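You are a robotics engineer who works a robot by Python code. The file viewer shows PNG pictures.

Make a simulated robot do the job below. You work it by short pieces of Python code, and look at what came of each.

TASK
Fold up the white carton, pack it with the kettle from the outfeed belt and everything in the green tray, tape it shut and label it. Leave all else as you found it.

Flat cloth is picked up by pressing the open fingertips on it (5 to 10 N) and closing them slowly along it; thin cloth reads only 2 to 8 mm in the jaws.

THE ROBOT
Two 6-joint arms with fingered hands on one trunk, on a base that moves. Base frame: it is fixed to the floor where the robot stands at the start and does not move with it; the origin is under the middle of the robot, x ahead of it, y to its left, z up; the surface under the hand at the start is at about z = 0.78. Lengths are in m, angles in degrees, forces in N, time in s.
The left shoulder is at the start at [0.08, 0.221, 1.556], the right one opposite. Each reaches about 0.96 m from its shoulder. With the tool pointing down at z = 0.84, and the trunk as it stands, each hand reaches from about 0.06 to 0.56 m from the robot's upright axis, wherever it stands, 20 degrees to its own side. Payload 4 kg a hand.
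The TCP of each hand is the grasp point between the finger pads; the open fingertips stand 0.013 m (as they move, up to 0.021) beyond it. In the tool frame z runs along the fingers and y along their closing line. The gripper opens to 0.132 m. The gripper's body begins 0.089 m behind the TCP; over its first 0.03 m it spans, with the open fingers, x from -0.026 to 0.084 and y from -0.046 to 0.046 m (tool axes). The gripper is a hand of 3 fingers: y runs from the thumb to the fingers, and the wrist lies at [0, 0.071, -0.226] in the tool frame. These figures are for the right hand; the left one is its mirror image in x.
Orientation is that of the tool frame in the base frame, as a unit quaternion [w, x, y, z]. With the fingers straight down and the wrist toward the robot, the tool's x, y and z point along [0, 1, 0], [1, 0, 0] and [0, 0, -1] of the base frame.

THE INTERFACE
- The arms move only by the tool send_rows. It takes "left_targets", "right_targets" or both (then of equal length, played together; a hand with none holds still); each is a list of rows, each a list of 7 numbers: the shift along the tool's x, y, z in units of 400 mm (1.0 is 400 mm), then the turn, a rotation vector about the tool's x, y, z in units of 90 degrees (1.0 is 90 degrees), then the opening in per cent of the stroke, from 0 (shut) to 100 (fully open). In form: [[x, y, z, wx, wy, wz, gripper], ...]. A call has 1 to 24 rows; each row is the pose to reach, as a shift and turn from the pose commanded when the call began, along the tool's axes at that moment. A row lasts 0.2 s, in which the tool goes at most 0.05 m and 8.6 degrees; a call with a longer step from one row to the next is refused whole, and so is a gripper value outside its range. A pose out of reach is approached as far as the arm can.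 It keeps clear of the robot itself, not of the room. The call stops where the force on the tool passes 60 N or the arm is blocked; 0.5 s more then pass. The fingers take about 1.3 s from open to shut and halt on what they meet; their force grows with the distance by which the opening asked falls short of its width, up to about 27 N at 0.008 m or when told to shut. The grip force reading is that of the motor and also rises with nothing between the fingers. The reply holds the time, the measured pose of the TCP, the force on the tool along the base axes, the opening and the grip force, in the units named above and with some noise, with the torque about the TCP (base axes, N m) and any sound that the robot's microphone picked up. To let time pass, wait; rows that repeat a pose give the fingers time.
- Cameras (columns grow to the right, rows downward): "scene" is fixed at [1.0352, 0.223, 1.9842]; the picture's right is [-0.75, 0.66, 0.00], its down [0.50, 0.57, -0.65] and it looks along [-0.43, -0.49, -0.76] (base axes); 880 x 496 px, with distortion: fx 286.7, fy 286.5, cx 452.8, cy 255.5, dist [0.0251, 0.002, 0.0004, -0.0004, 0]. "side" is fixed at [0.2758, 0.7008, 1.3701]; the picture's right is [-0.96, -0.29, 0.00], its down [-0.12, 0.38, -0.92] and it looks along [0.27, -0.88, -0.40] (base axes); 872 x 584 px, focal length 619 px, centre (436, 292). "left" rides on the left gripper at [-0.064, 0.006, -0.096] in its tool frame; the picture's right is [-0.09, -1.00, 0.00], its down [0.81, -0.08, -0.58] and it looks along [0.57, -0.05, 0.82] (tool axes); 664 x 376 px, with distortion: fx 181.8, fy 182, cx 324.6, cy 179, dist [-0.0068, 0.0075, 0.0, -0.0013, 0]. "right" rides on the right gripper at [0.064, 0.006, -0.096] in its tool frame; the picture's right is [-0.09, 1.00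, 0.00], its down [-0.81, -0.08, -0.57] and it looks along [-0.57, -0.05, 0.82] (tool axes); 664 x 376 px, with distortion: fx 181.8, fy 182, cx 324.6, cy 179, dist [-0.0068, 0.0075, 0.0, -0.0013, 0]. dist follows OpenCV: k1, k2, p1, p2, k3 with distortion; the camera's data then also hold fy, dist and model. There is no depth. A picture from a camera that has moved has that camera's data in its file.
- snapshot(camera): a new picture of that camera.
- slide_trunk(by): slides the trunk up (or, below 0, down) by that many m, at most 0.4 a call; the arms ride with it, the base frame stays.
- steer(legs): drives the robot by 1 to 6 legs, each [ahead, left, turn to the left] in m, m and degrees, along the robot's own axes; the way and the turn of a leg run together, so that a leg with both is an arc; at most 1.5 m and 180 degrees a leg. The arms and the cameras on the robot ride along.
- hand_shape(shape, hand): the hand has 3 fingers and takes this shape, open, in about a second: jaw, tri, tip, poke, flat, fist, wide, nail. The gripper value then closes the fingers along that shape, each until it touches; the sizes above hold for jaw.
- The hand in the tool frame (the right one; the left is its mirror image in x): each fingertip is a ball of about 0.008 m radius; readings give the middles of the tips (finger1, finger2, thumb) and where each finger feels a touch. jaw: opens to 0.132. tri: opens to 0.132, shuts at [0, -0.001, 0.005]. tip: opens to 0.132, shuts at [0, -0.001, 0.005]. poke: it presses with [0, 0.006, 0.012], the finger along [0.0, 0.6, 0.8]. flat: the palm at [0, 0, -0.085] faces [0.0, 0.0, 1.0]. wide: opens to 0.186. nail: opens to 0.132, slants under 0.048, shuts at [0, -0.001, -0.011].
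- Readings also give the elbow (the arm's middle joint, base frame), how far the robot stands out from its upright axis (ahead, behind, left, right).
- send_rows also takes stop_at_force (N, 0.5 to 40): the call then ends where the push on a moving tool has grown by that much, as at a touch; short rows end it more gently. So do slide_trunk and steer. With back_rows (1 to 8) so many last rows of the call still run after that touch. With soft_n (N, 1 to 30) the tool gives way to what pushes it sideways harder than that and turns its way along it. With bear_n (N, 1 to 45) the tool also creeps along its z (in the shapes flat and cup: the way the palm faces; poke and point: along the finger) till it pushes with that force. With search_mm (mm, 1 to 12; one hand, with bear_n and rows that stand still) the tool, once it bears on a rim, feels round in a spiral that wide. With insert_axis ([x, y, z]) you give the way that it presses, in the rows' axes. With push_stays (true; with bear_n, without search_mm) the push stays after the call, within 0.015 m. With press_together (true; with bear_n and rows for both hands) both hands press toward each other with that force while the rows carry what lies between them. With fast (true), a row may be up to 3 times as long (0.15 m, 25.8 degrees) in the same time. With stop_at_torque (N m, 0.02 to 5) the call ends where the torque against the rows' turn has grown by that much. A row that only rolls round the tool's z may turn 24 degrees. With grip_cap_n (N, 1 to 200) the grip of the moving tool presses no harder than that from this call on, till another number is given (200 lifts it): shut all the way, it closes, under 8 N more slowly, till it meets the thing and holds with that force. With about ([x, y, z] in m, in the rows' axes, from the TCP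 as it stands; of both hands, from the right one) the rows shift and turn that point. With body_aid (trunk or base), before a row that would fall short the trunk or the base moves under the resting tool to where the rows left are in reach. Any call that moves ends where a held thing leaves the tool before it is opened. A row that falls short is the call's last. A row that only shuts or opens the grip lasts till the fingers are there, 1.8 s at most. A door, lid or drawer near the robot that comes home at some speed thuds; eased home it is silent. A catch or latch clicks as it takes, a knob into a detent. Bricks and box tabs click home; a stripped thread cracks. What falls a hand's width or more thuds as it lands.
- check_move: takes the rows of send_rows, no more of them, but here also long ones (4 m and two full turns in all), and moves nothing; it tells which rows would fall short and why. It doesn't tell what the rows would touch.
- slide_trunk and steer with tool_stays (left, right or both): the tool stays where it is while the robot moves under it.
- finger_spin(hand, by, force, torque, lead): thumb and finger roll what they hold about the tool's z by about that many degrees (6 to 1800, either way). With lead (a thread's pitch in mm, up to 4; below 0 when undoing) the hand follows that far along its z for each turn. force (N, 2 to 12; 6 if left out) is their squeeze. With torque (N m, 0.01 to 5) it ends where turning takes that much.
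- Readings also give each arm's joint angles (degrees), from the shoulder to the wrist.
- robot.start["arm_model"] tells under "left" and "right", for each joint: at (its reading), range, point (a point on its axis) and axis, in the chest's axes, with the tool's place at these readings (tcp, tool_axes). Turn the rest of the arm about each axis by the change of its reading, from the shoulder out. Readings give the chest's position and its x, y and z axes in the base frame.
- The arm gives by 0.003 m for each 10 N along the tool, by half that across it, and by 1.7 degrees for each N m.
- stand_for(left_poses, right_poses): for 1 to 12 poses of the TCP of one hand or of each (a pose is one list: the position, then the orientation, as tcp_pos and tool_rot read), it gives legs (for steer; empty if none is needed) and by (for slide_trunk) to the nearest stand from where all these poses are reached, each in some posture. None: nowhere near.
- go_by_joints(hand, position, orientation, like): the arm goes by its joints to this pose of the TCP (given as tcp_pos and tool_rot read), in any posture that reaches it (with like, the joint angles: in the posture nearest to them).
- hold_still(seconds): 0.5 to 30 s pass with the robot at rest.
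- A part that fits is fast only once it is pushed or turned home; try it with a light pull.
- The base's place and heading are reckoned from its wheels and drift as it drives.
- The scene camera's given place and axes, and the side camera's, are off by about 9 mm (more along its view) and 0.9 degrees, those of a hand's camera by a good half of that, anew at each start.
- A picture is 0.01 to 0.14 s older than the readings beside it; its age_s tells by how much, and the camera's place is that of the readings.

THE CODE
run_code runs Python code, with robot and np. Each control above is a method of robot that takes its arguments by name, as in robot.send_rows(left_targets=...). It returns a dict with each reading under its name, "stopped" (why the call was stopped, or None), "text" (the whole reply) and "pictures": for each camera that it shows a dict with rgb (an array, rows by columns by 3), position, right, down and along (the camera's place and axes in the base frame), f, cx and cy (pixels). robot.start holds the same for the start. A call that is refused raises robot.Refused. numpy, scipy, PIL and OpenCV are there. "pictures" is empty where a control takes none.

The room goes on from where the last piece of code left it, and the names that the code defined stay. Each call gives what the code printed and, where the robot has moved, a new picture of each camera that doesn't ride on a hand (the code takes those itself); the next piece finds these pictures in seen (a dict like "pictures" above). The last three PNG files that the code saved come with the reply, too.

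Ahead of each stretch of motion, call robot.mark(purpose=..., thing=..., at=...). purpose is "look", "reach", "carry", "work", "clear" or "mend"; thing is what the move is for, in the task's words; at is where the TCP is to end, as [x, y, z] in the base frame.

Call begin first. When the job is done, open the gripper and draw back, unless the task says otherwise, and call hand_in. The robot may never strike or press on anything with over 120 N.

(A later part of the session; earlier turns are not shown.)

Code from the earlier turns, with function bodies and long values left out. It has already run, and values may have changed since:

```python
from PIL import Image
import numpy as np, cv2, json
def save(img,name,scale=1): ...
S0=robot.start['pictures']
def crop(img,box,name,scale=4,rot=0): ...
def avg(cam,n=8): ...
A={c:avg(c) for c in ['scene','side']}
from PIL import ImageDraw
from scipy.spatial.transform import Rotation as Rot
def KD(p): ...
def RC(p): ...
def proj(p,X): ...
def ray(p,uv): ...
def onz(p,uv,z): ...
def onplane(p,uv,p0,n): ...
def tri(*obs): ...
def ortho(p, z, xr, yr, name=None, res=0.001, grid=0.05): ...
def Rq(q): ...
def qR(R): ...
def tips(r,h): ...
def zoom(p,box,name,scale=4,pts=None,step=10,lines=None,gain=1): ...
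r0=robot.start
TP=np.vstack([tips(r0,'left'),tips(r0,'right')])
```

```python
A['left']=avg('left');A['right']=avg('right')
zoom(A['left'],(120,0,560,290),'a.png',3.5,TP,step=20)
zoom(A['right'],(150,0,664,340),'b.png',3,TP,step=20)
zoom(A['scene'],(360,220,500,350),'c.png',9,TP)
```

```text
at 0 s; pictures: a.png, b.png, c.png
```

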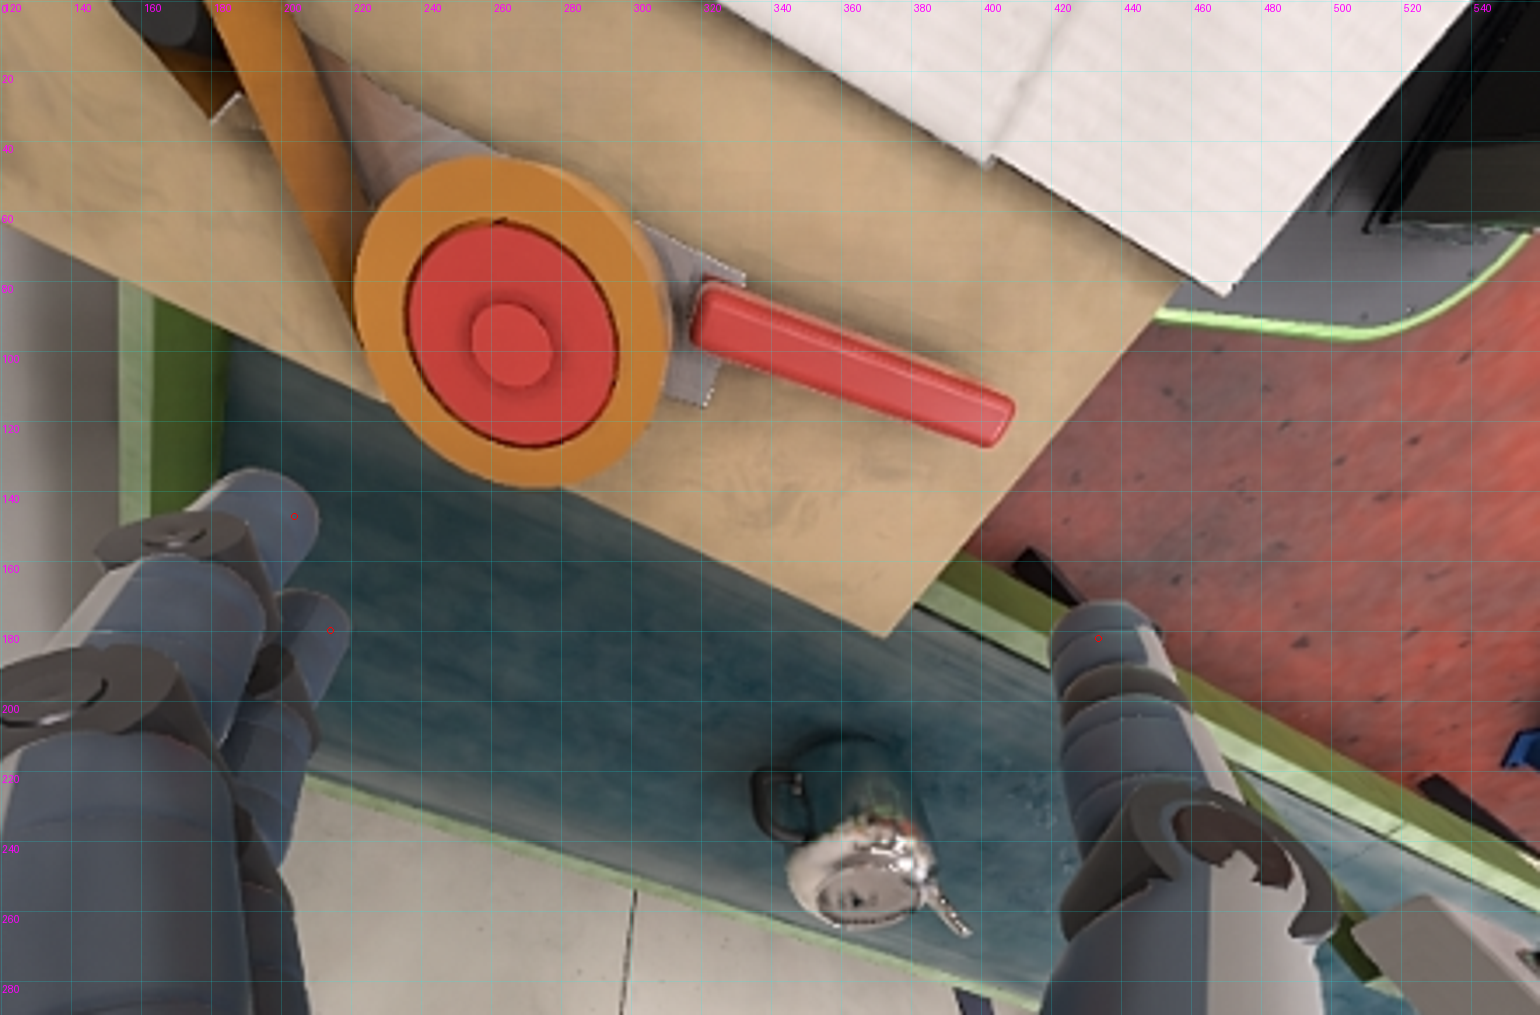

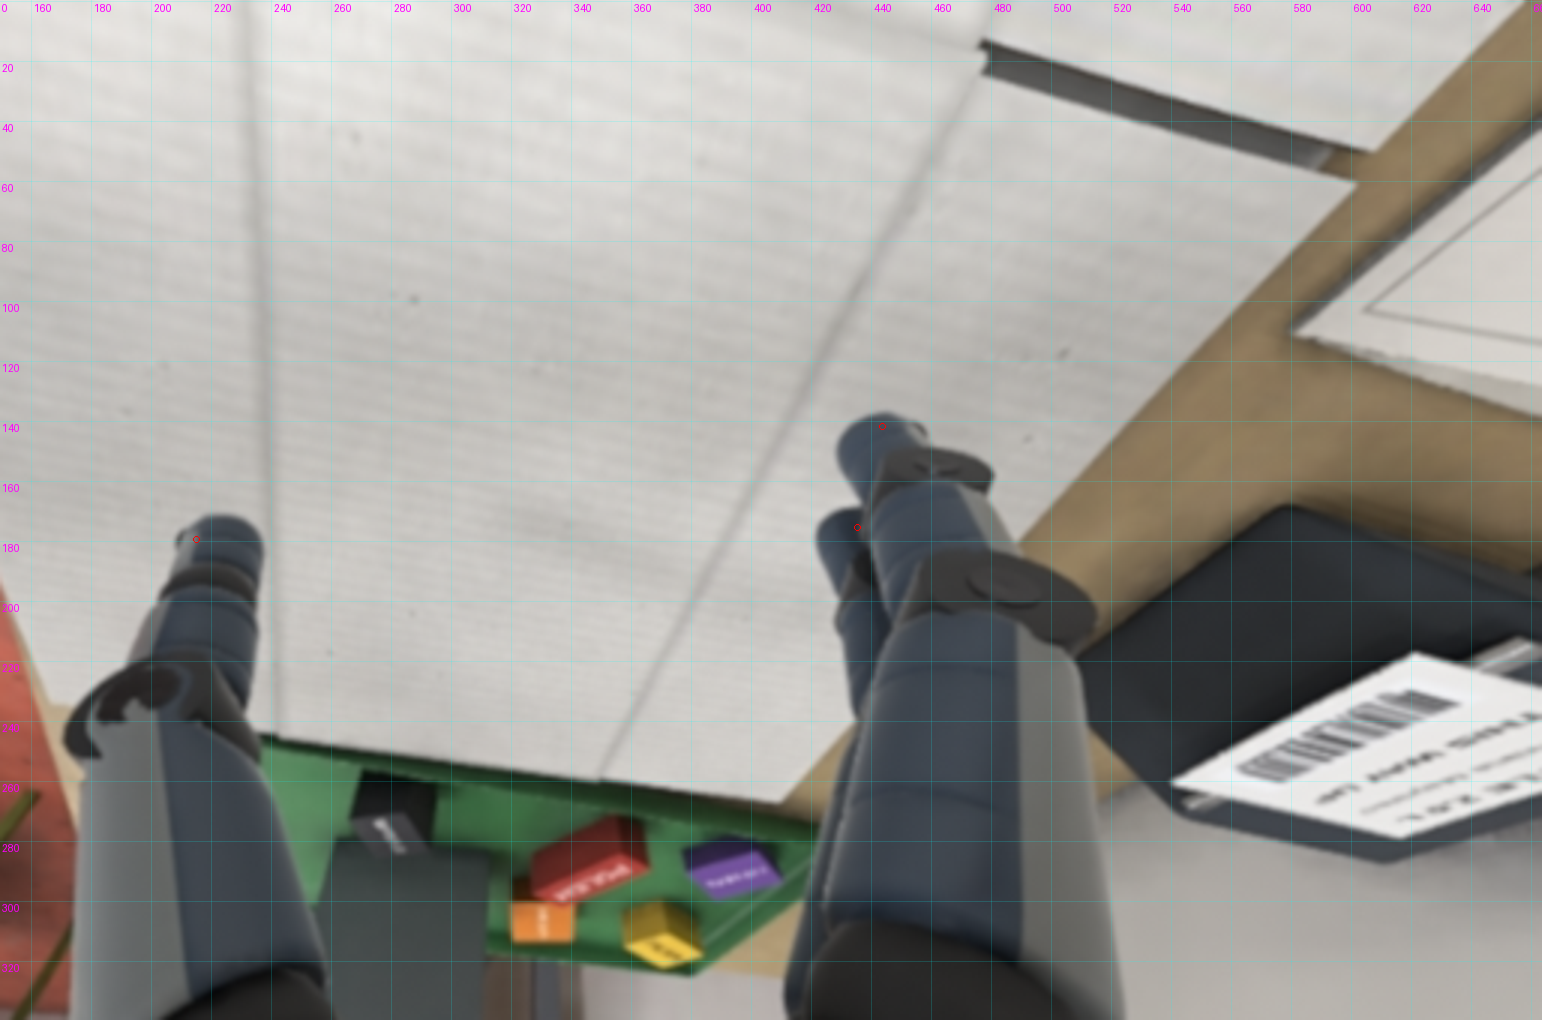

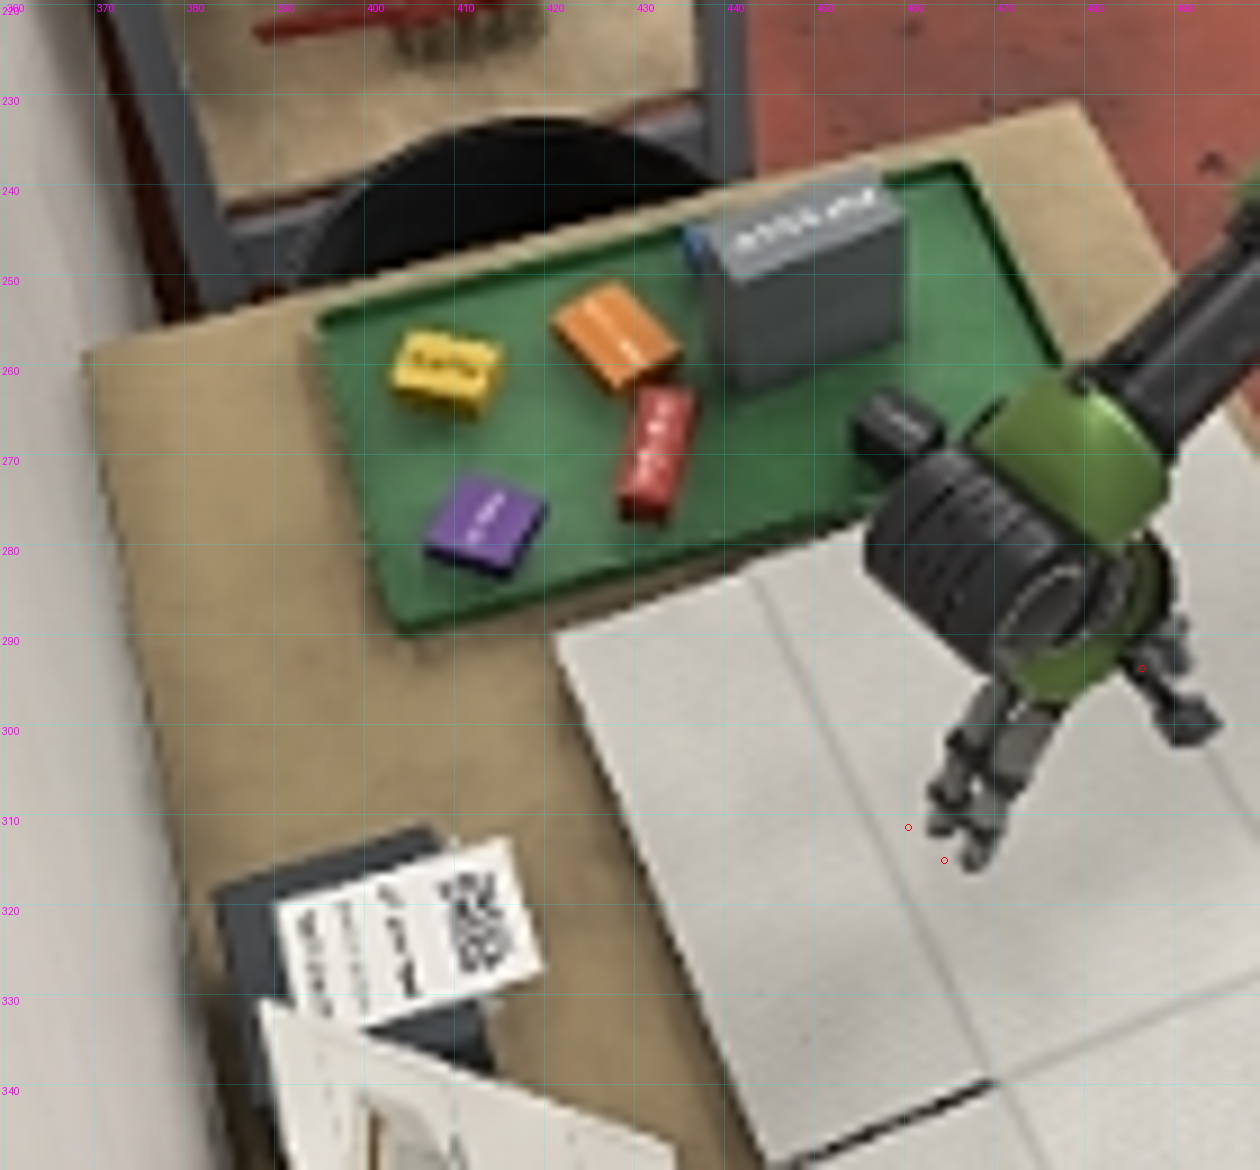

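```python
from scipy.optimize import least_squares
OBS={
'C1':dict(scene=(467.3,405.0),side=(212.3,428.5)),
'C2':dict(scene=(495.5,393.3),side=(261,458)),
'C3':dict(side=(353.5,512.5),left=(402,47)),
'C4':dict(side=(426,550),left=(470,84)),
'S1':dict(scene=(445.3,349.4),side=(319,360.5),right=(604.5,55.5)),
'S2':dict(scene=(470,339.8),side=(366,381),right=(477,18)),
'S3':dict(scene=(507,324.7),side=(455.5,418.5)),
'S4':dict(scene=(528,316),side=(520,445.7)),
'C5':dict(scene=(421.2,290),side=(425,298.2),right=(409.5,266.3)),
'C6':dict(scene=(443,283),side=(470,311),right=(349,260)),
'C7':dict(side=(550,336),right=(242.5,245.5)),
'C8':dict(side=(605.5,354)),
'Tnr':dict(scene=(479.5,230.3),side=(671.5,314.5)),
'Tnl':dict(scene=(585,420.3),left=(372.5,181.5)),
'Lfl':dict(scene=(419.8,327.2),side=(329.5,299),right=(621.5,217)),
'Lfr':dict(scene=(416,312.6),side=(357.5,287.5),right=(539.5,260)),
'knob':dict(scene=(523.2,417.8),side=(201,488),left=(265.7,98.3)),
'Blr':dict(scene=(434.3,346.8),side=(317.5,350.7),right=(580.5,110)),
}
KN=[(TP[0],'side',(180.5,388.5),1.5),(TP[1],'side',(165.5,399.5),1.5),(TP[2],'side',(292.5,417.5),1.5),(TP[3],'side',(405,326.5),1.2),(TP[4],'side',(409,320.5),1.5),(TP[5],'side',(490.5,335.5),1.2),
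(TP[3],'scene',(467.7,314.6),.7),(TP[4],'scene',(464,311),.7),
(TP[0],'left',(197,147),4),(TP[1],'left',(208,180),4),(TP[2],'left',(434,184),4),(TP[3],'right',(442,151),4),(TP[4],'right',(434,181),4),(TP[5],'right',(223,184),4)]
def corr(p,d):
    q=dict(p);R=RC(p)
    q['position']=np.array(p['position'])+R.T@d[:3]
    R2=Rot.from_rotvec(d[3:6]).as_matrix()@R
    q['right'],q['down'],q['along']=R2;return q
cams=['scene','side','left','right'];names=list(OBS)
X0=np.array([onz(A[list(OBS[n])[0]],OBS[n][list(OBS[n])[0]],0.79) for n in names])
def res(v):
    C={c:corr(A[c],v[6*i:6*i+6]) for i,c in enumerate(cams)};X=v[26:].reshape(-1,3);o=[]
    for i,c in enumerate(cams):
        k=1 if i<2 else .55
        o+=list(v[6*i:6*i+3]/(np.array([.005,.005,.009])*k));o+=list(v[6*i+3:6*i+6]/(np.radians(.6)*k))
    for n,x in zip(names,X):
        for c,uv in OBS[n].items(): o+=list((proj(C[c],x)-uv)/{'scene':.5,'side':.7,'left':.8,'right':1.2}[c])
        if n[0] in 'CS': o.append((x[2]-v[24])/.002)
        if n[0]=='T': o.append((x[2]-v[25])/.001)
    o.append((v[24]-v[25]-.009)/.004)
    for x,c,uv,s in KN: o+=list((proj(C[c],x)-uv)/s)
    return np.array(o)
sol=least_squares(res,np.r_[np.zeros(24),.79,.78,X0.ravel()],loss='soft_l1',f_scale=2)
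v=sol.x;CAL={c:v[6*i:6*i+6] for i,c in enumerate(cams)}
for c in cams: print(c,(CAL[c][:3]*1000).round(1),np.degrees(CAL[c][3:]).round(2))
print(v[24:26],sol.cost,len(sol.fun))
PT=dict(zip(names,v[26:].reshape(-1,3)))
C0={c:corr(A[c],CAL[c]) for c in cams}
for n in names: print(n,PT[n].round(4),{c:(proj(C0[c],PT[n])-uv).round(1).tolist() for c,uv in OBS[n].items()})
for x,c,uv,s in KN: print(c,(proj(C0[c],x)-uv).round(1))
D=lambda a,b:round(float(np.linalg.norm(PT[a]-PT[b])),4)
for a,b in [('C1','C2'),('C2','C3'),('C3','C4'),('S1','S2'),('S2','S3'),('S3','S4'),('C5','C6'),('C6','C7'),('C7','C8'),('C2','S2'),('S2','C6'),('C3','S3'),('S3','C7'),('C1','S1'),('S1','C5'),('Tnl','Tnr')]: print(a,b,D(a,b), np.degrees(np.arctan2(*(PT[b]-PT[a])[1::-1])).round(1))
```

```text
scene [-0.3 -2.1 -3.7] [ 0.21  0.72 -0.07]
side [ 3.  -4.7 10. ] [ 0.92 -0.35  0.18]
left [ 1.9 -0.2  4.4] [ 0.01 -0.05 -0.16]
right [-1.4 -3.1 -3.1] [-0.21  0.23 -0.11]
[0.79119396 0.7789616 ] 23.70440347632438 153
C1 [0.8251 0.0477 0.7863] {'scene': [0.6, -0.1], 'side': [-0.3, -0.7]}
C2 [0.7155 0.0888 0.7886] {'scene': [0.4, -0.2], 'side': [-0.3, -0.4]}
C3 [0.5481 0.1455 0.7875] {'side': [-0.4, -0.4], 'left': [0.5, 0.3]}
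C4 [0.44   0.1784 0.7908] {'side': [0.2, -0.2], 'left': [-0.3, 0.2]}
S1 [ 0.7542 -0.1698  0.7936] {'scene': [0.1, 0.1], 'side': [-0.4, 0.1], 'right': [-0.3, 0.2]}
S2 [ 0.6466 -0.1335  0.7925] {'scene': [-0.3, 0.0], 'side': [0.3, 0.4], 'right': [0.3, 0.1]}
S3 [ 0.4733 -0.076   0.7931] {'scene': [-0.4, 0.1], 'side': [0.2, 0.3]}
S4 [ 0.3669 -0.0421  0.7922] {'scene': [-0.2, 0.1], 'side': [0.1, 0.2]}
C5 [ 0.6531 -0.48    0.7924] {'scene': [-0.3, 0.2], 'side': [-0.1, 0.2], 'right': [-0.8, 0.2]}
C6 [ 0.543  -0.4446  0.7934] {'scene': [-0.4, -0.6], 'side': [-0.2, 0.6], 'right': [-0.4, -0.7]}
C7 [ 0.3688 -0.3917  0.7913] {'side': [0.0, 0.0], 'right': [0.0, 0.1]}
C8 [ 0.2617 -0.353   0.7912] {'side': [-0.0, -0.0]}
Tnr [ 0.1347 -0.5941  0.7785] {'scene': [0.3, 0.5], 'side': [0.1, -0.8]}
Tnl [0.5327 0.364  0.7792] {'scene': [0.2, 0.2], 'left': [0.1, -0.7]}
Lfl [ 0.789  -0.2956  0.854 ] {'scene': [0.0, 0.2], 'side': [0.1, 0.3], 'right': [0.0, 0.5]}
Lfr [ 0.7596 -0.3643  0.8539] {'scene': [-0.1, -0.1], 'side': [0.1, -0.1], 'right': [0.1, -0.3]}
knob [0.716  0.2121 0.8397] {'scene': [-0.2, 0.2], 'side': [0.1, -0.1], 'left': [0.1, 0.1]}
Blr [ 0.7803 -0.2162  0.7834] {'scene': [-0.3, -0.4], 'side': [0.1, 0.3], 'right': [0.2, -0.4]}
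side [-0.5  0. ]
side [0.2 0.6]
side [1.2 0.1]
side [-0.1  0.7]
side [-0.1  0.2]
side [ 0.6 -0.4]
scene [ 0.5 -0.2]
scene [ 0.1 -0.3]
left [-2.1 -0.6]
left [-1.3  0.3]
left [ 0.2 -2. ]
right [ 1.4 -3.1]
right [ 1.6 -0.7]
right [-2.4  0.7]
C1 C2 0.1171 159.4
C2 C3 0.1767 161.3
C3 C4 0.113 163.0
S1 S2 0.1136 161.4
S2 S3 0.1825 161.6
S3 S4 0.1117 162.3
C5 C6 0.1156 162.2
C6 C7 0.1821 163.1
C7 C8 0.1139 160.2
C2 S2 0.2328 -107.2
S2 C6 0.3279 -108.4
C3 S3 0.2338 -108.6
S3 C7 0.3325 -108.3
C1 S1 0.2288 -108.1
S1 C5 0.3263 -108.1
Tnl Tnr 1.0375 -112.6
at 0 s; pictures: none, as the robot has not moved
```

```python
TA=np.radians(-22.56); TO=np.array([*((PT['Tnl']+PT['Tnr'])/2)[:2],0]); ZT=0.779
RT=Rot.from_euler('z',TA).as_matrix()
def T2B(p): return np.asarray(p,float)@RT.T+TO
def B2T(p): return (np.asarray(p,float)-TO)@RT
def camT(p):
    q=dict(p);q['position']=B2T(p['position'])
    for k in ['right','down','along']: q[k]=np.asarray(p[k])@RT
    return q
for n in names: print(n,B2T(PT[n]).round(3))
print('robot',B2T([0.0037,0.0031,0]))
ortho(camT(C0['scene']),0.785,(-0.5,0.7),(-0.7,1.1),'a.png',res=0.0012,grid=0.1)
zoom(C0['side'],(400,340,620,570),'b.png',6,step=0)
zoom(C0['scene'],(440,330,880,496),'c.png',3.5,step=20)
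```

```text
C1 [0.391 0.339 0.786]
C2 [0.274 0.335 0.789]
C3 [0.098 0.323 0.787]
C4 [-0.014  0.312  0.791]
S1 [0.409 0.111 0.794]
S2 [0.296 0.103 0.793]
S3 [0.114 0.09  0.793]
S4 [0.003 0.08  0.792]
C5 [ 0.435 -0.215  0.792]
C6 [ 0.32  -0.224  0.793]
C7 [ 0.139 -0.242  0.791]
C8 [ 0.025 -0.247  0.791]
Tnr [ 0.    -0.519  0.779]
Tnl [-0.     0.519  0.779]
Lfl [0.49  0.008 0.854]
Lfr [ 0.489 -0.067  0.854]
knob [0.228 0.449 0.84 ]
Blr [0.451 0.078 0.783]
robot [-0.35004365 -0.01752083  0.        ]
at 0 s; pictures: a.png, b.png, c.png
```

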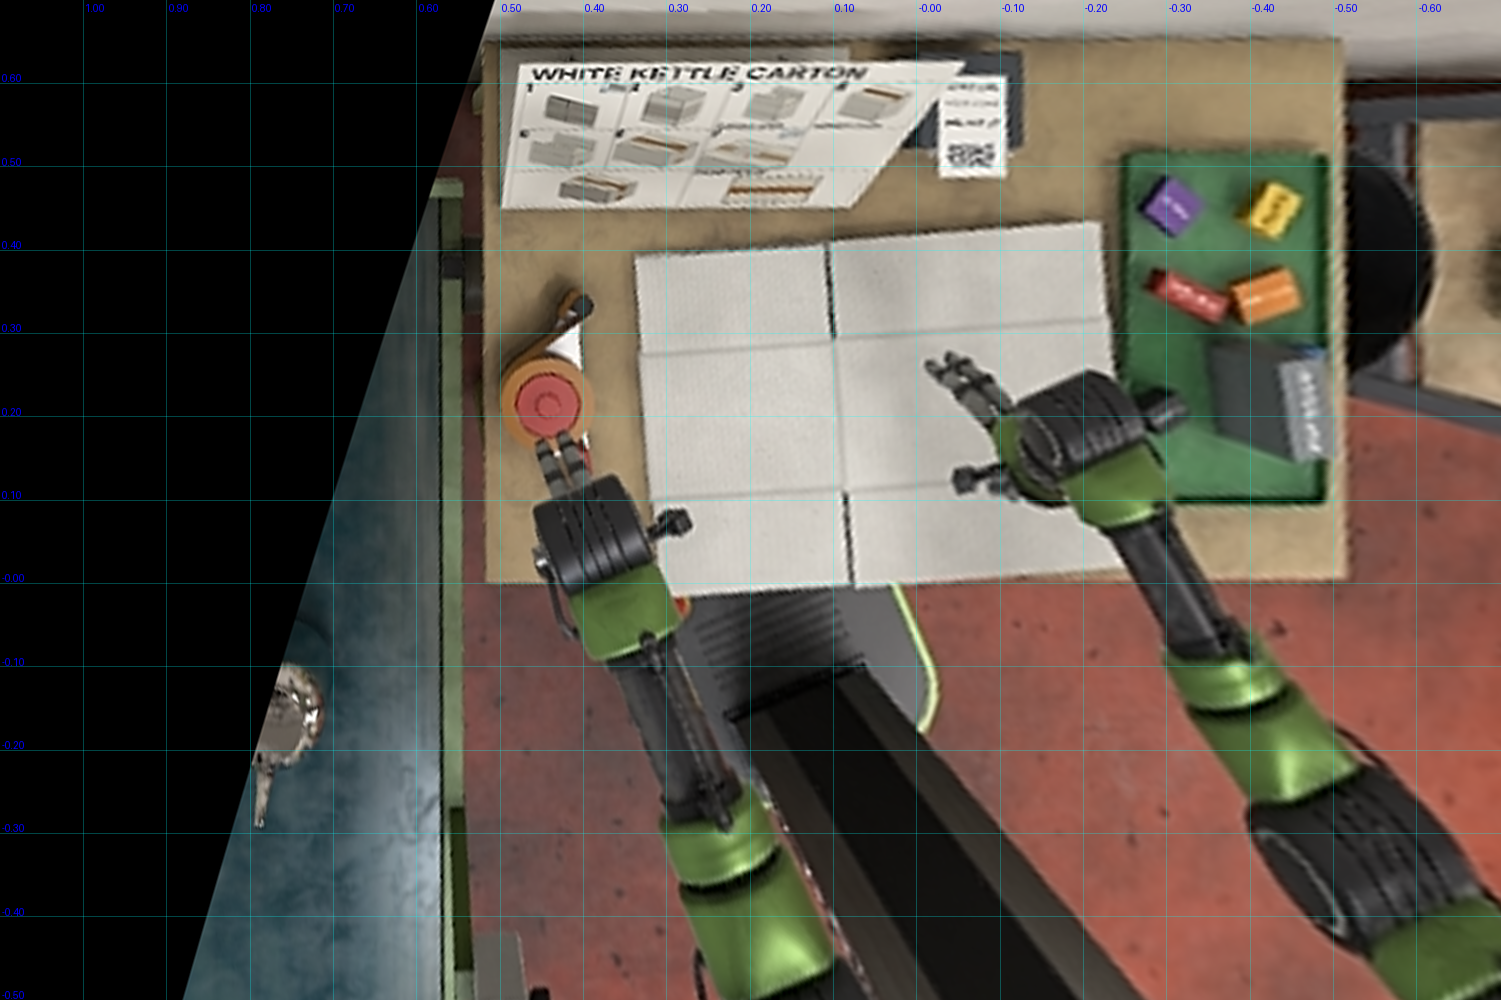

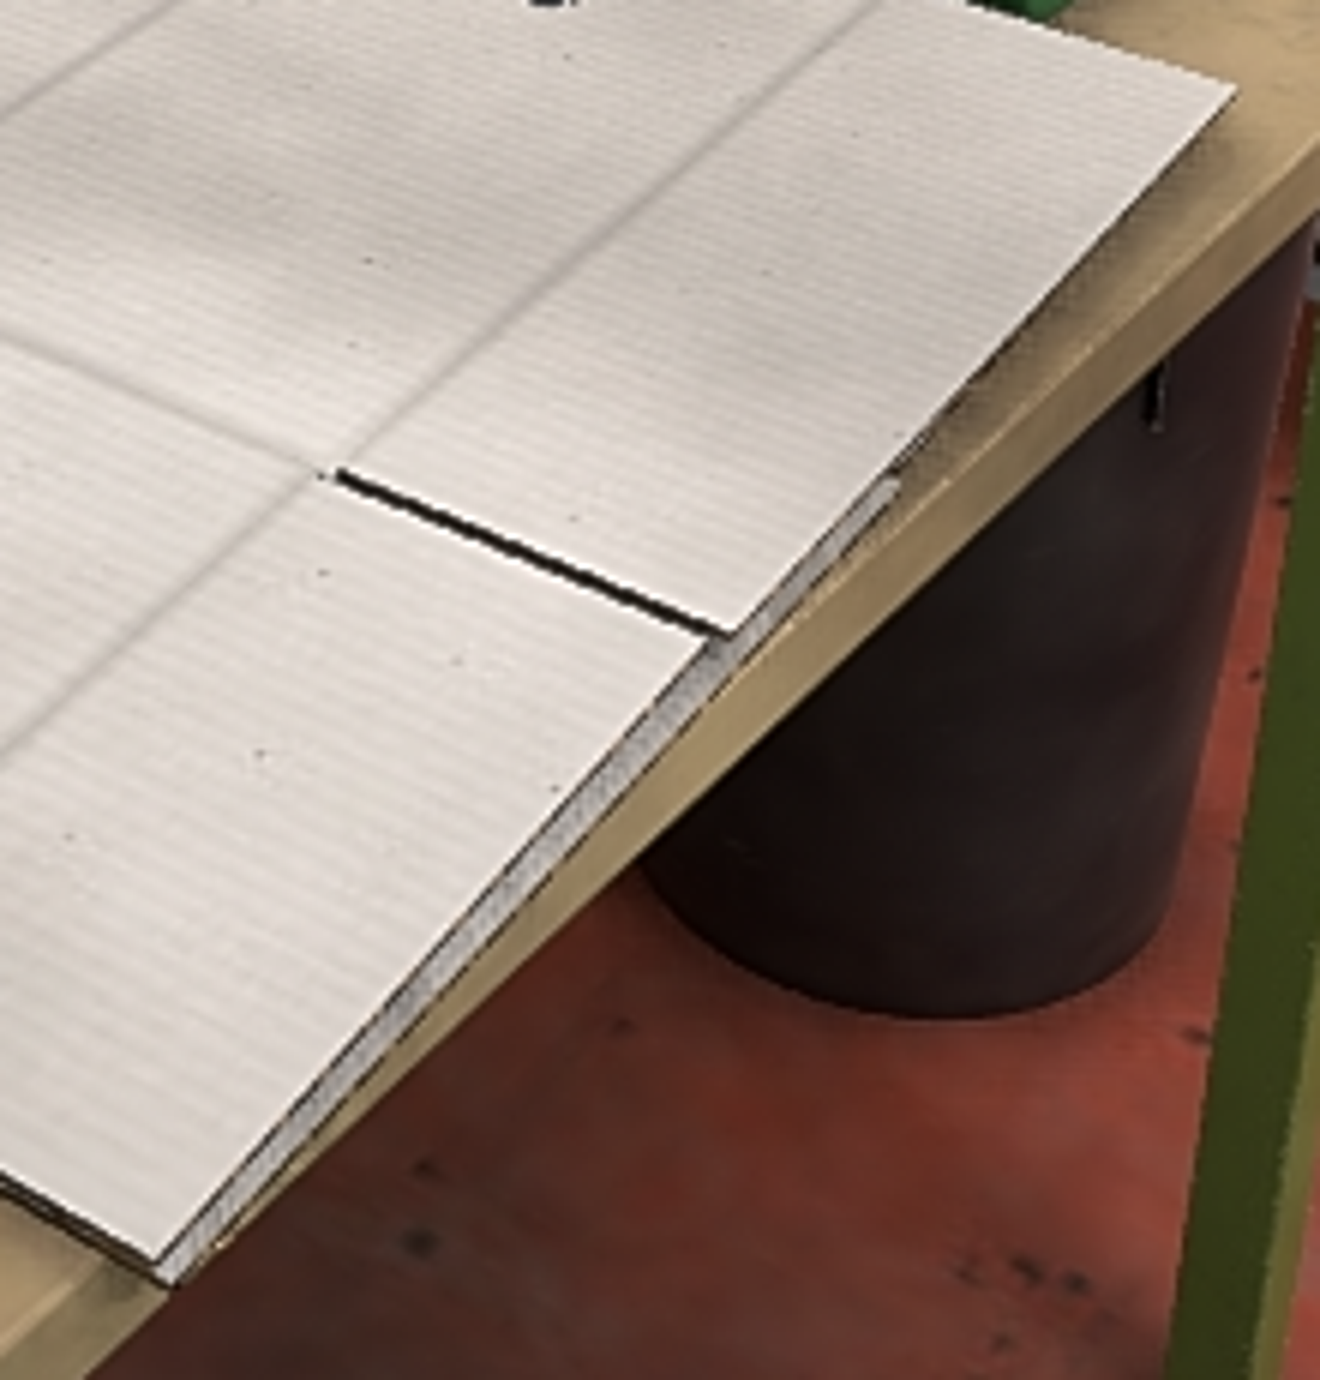

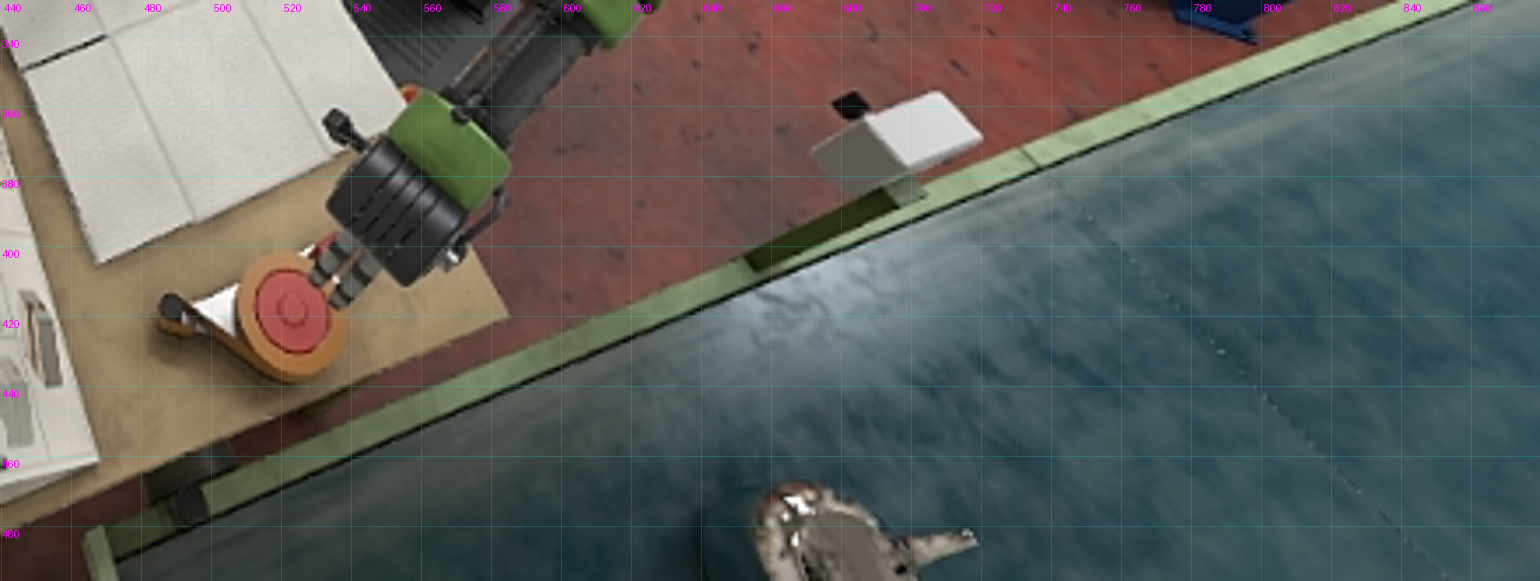

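```python
CT={c:camT(C0[c]) for c in cams}
print('spout',tri((CT['scene'],(717,483)),(CT['left'],(396,266))))
print('lidknob',tri((CT['scene'],(678,497)),(CT['left'],(365,257.5))))
# near edge plane
a=B2T(PT['C4']);b=B2T(PT['C8']);e=(b-a);e[2]=0;e/=np.linalg.norm(e);n=np.array([-e[1],e[0],0]);print(n)
for nm,uv in dict(topL=(426,550),botL=(428.8,553.3),botR=(549.3,420.3),topS=(521.8,445),topS2=(517.5,446)).items(): print(nm,onplane(CT['side'],uv,a,n).round(4),onz(CT['side'],uv,0.782).round(4))
# gun
G={}
G['hend_a']=tri((CT['side'],(341,535)),(CT['left'],(409.5,115)))
G['hend_b']=tri((CT['side'],(332,546)),(CT['left'],(402,127)))
G['hfr_a']=tri((CT['side'],(260,497)),(CT['left'],(322,80)))
G['hfr_b']=tri((CT['side'],(250,505)),(CT['left'],(317,97)))
G['plate']=tri((CT['side'],(242.7,553)),(CT['left'],(321,115.5)))
G['roller']=tri((CT['side'],(182.7,436.5)),(CT['scene'],(489,416.7)),(CT['left'],(165,3)))
for k in G: print(k,G[k][0].round(4),G[k][1])
zoom(C0['left'],(80,0,260,110),'a.png',8,step=10,gain=1.3)
zoom(C0['side'],(140,415,280,565),'b.png',8,step=10,gain=1.3)
zoom(C0['scene'],(475,385,560,450),'c.png',14,step=10,gain=1.2)
```

```text
spout (array([-0.31939922,  0.79859427,  0.73644121]), [0.0014, 0.0014])
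lidknob (array([-0.16751981,  0.78466932,  0.75255744]), [0.0049, 0.0049])
[0.99755153 0.06993531 0.        ]
topL [-0.0144  0.3121  0.7908] [-0.0091  0.3059  0.782 ]
botL [-0.014   0.3065  0.7805] [-0.0149  0.3076  0.782 ]
botR [ 0.0086 -0.0159  0.7805] [ 0.0076 -0.014   0.782 ]
topS [0.0021 0.0764 0.7917] [0.0082 0.0655 0.782 ]
topS2 [0.0012 0.0903 0.7989] [0.0119 0.0716 0.782 ]
hend_a [0.0514 0.3829 0.8275] [0.0003, 0.0003]
hend_b [0.0483 0.4    0.8265] [0.0003, 0.0003]
hfr_a [0.1757 0.4019 0.823 ] [0.0011, 0.0011]
hfr_b [0.1719 0.4206 0.8259] [0.0004, 0.0004]
plate [0.1522 0.4499 0.7854] [0.0, 0.0]
roller [0.338  0.4096 0.8382] [0.0006, 0.0021, 0.0025]
at 0 s; pictures: a.png, b.png, c.png
```

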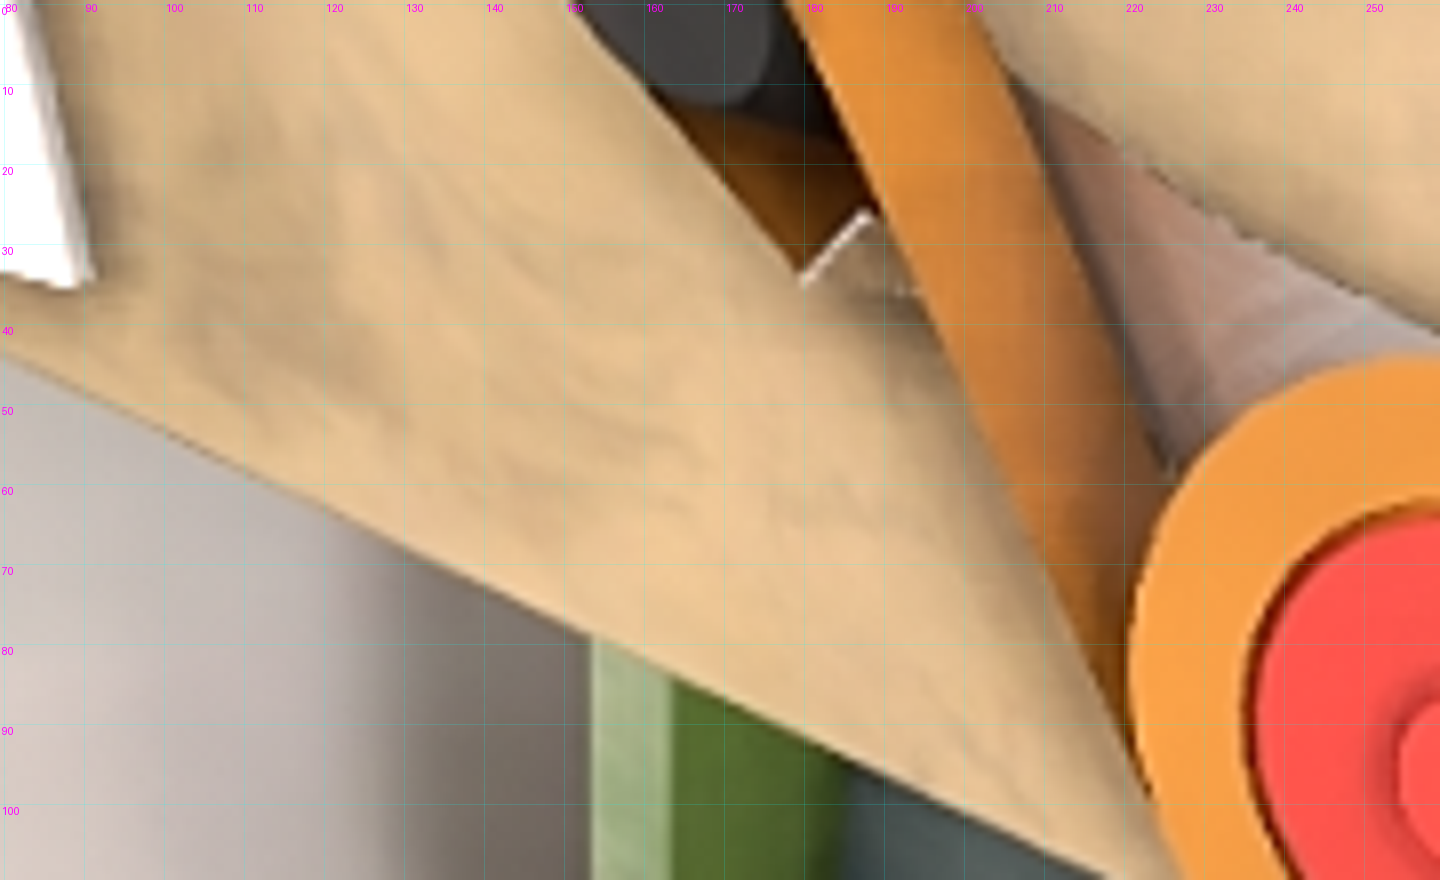

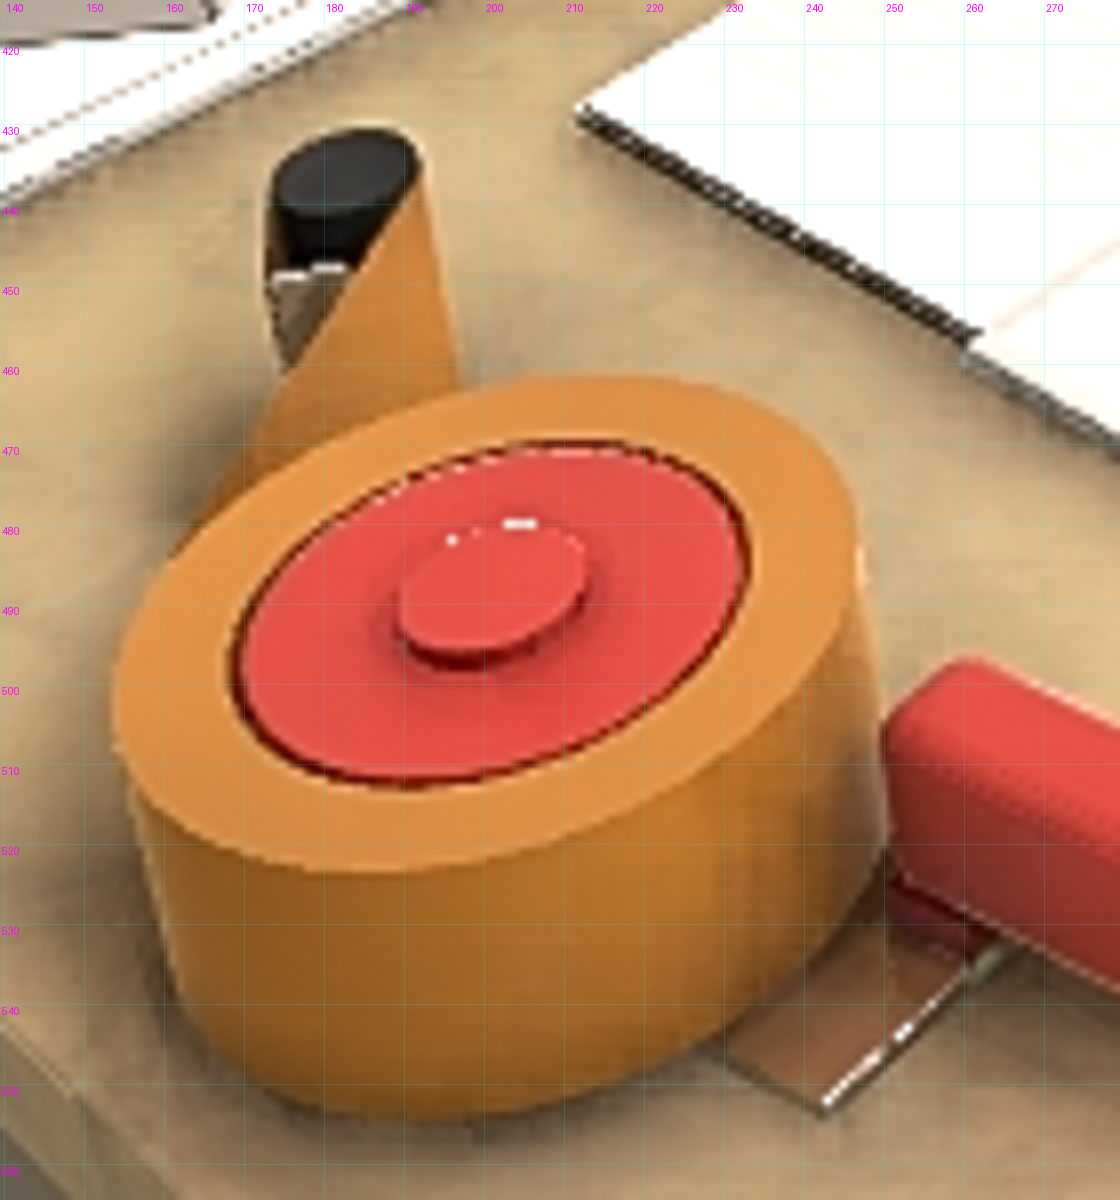

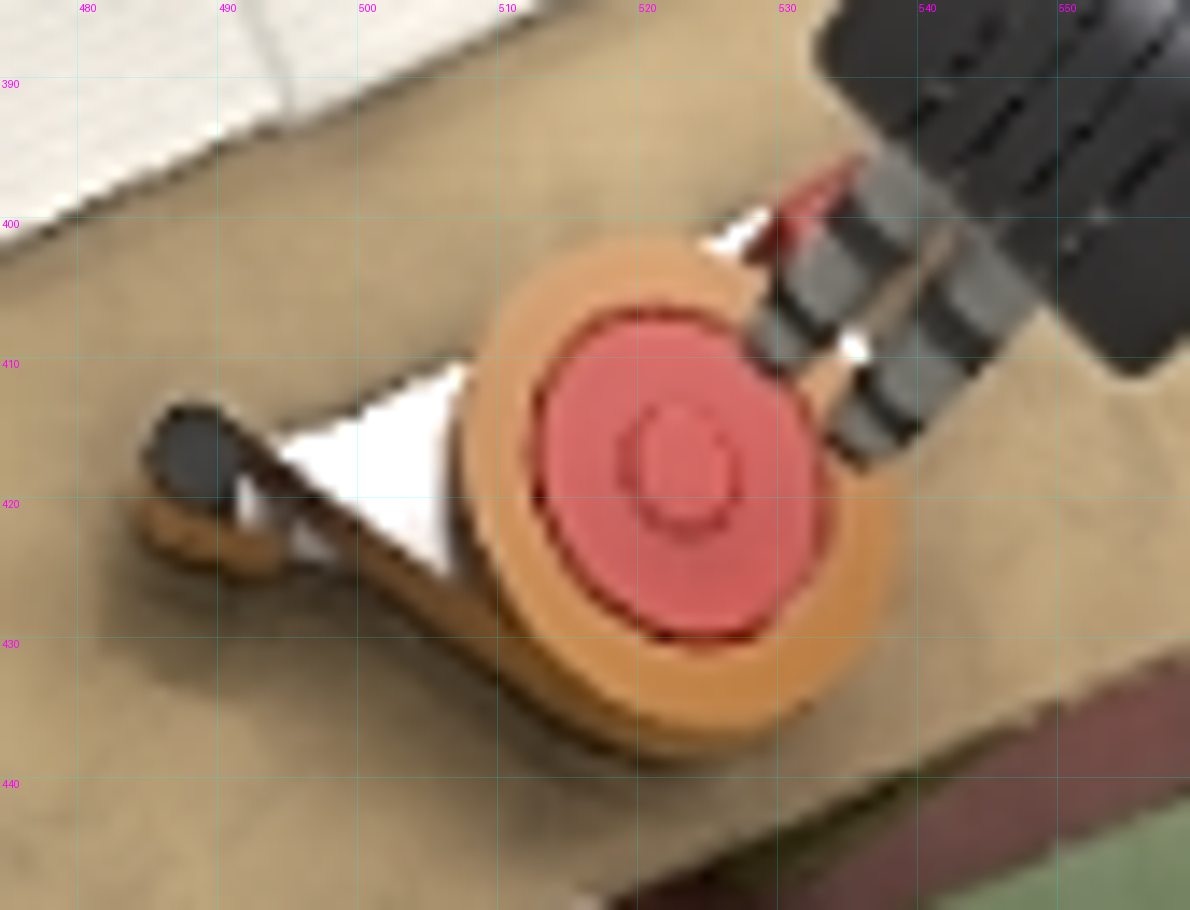

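```python
AM=robot.start['arm_model']
IDX=[0,1,3,4,5,6]
def rotm(ax,a):
    x,y,z=ax;c=np.cos(a);s=np.sin(a);C=1-c
    return np.array([[c+x*x*C,x*y*C-z*s,x*z*C+y*s],[y*x*C+z*s,c+y*y*C,y*z*C-x*s],[z*x*C-y*s,z*y*C+x*s,c+z*z*C]])
KM={}
for h in AM:
    m=AM[h];ax=np.array(m['axis'])[IDX];ax/=np.linalg.norm(ax,axis=1)[:,None]
    U,_,Vt=np.linalg.svd(np.array(m['tool_axes']).T)
    KM[h]=dict(q0=np.radians(np.array(m['at'])[IDX]),ax=ax,pt=np.array(m['point'])[IDX],lim=np.radians(np.array(m['range'])[IDX]),p=np.array(m['tcp']),R=U@Vt)
def fk(h,q):
    k=KM[h];R=np.eye(3);t=np.zeros(3);ps=[];axs=[]
    for i in range(6):
        ps.append(R@k['pt'][i]+t);axs.append(R@k['ax'][i])
        Ri=rotm(k['ax'][i],q[i]-k['q0'][i]);ti=k['pt'][i]-Ri@k['pt'][i]
        t=R@ti+t;R=R@Ri
    return R@k['p']+t,R@k['R'],np.array(ps),np.array(axs)
def rvec(R):
    return Rot.from_matrix(R).as_rotvec()
def ik(h,p,R,q,n=40):
    k=KM[h];q=np.array(q,float)
    for i in range(n):
        pp,RR,ps,axs=fk(h,q);e=np.r_[p-pp,.3*rvec(R@RR.T)]
        if np.abs(e).max()<2e-4: break
        J=np.vstack([np.cross(axs,pp-ps).T,.3*axs.T])
        dq=J.T@np.linalg.solve(J@J.T+1e-4*np.eye(6),e);m=np.abs(dq).max()
        if m>.4:dq*=.4/m
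        q=np.clip(q+dq,k['lim'][:,0],k['lim'][:,1])
    return q,np.abs(e).max()
def margin(h,q): 
    l=KM[h]['lim'];return np.degrees(np.minimum(q-l[:,0],l[:,1]-q))
def Rz(d): return Rot.from_euler('z',d,degrees=True).as_matrix()
def Ry(d): return Rot.from_euler('y',d,degrees=True).as_matrix()
def Rx(d): return Rot.from_euler('x',d,degrees=True).as_matrix()
def chestT(u,v,yaw,z): return np.array([u,v,z]),Rz(yaw)
def toC(ch,p,R): return ch[1].T@(np.array(p)-ch[0]),ch[1].T@R
def frame(z,y):
    z=np.array(z,float);z/=np.linalg.norm(z);y=np.array(y,float);y-=z*(y@z);y/=np.linalg.norm(y);return np.array([np.cross(y,z),y,z]).T
def ikall(h,ch,p,R):
    pc,Rc=toC(ch,p,R);out=[]
    for s in [(0,30,60,0,-60,0),(0,30,60,90,-60,90),(0,30,60,-90,-60,-90),(0,30,60,90,-60,-90),(0,30,60,-90,-60,90),(0,30,60,0,60,0),(0,30,60,90,60,90),(0,30,60,-90,60,-90),(0,30,60,90,60,-90),(0,30,60,-90,60,90),(0,-20,100,0,-60,150),(0,-20,100,0,-60,-150)]:
        q,e=ik(h,pc,Rc,np.radians(s))
        if e<1e-3 and not any(np.abs(q-o).max()<.05 for o in out): out.append(q)
    return out
def track(h,ch,poses,q):
    Q=[];E=[]
    for p,R in poses:
        q,e=ik(h,*toC(ch,p,R),q);Q.append(q);E.append(e)
    return np.array(Q),np.array(E)
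for h in KM:
    p,R,ps,axs=fk(h,KM[h]['q0']);print(h,'wrist in tool',R.T@(ps[4]-p),'ax7',R.T@axs[5]);print(np.linalg.norm(ps[2]-ps[1]),np.linalg.norm(ps[4]-ps[2]))
np.set_printoptions(precision=3,suppress=True,linewidth=160)
ch=chestT(-.42,.05,0,1.5)
for nm,h,p,R in [('fwd','right',(0.0,-.05,.8),frame((1,0,0),(0,0,1))),('fwd hi','right',(0.0,.1,1.02),frame((1,0,0),(0,0,1))),('down','left',(.2,.2,.8),frame((0,0,-1),(1,0,0))),('in','right',(.2,-.1,.9),frame((0,1,0),(0,0,1)))]:
    print(nm,[np.degrees(q).round(0) for q in ikall(h,ch,p,R)])
ortho(CT['left'],0.835,(0.0,.4),(.3,.56),'a.png',res=0.0004,grid=0.02)
ortho(CT['side'],0.835,(0.0,.4),(.3,.56),'b.png',res=0.0004,grid=0.02)
zoom(C0['side'],(60,150,330,440),'c.png',4.5,step=0,gain=1.5)
```

```text
left wrist in tool [ 1.91062898e-05  7.06968081e-02 -2.25628480e-01] ax7 [ 4.48433679e-05  6.42747492e-01 -7.66078103e-01]
0.3768433892215704 0.34408057195953395
right wrist in tool [ 1.55711004e-05  7.07547272e-02 -2.25579539e-01] ax7 [-1.27470558e-05 -6.42793287e-01  7.66039679e-01]
0.3769160251302669 0.3441200226665109
fwd [array([-46., -15.,  63., -78., -34., 109.]), array([-46., -15.,  63., 102.,  34., -71.])]
fwd hi [array([-66., -13., 103., -47., -72.,  74.]), array([ -66.,  -13.,  103.,  133.,   72., -106.])]
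down []
in []
at 0 s; pictures: a.png, b.png, c.png
```

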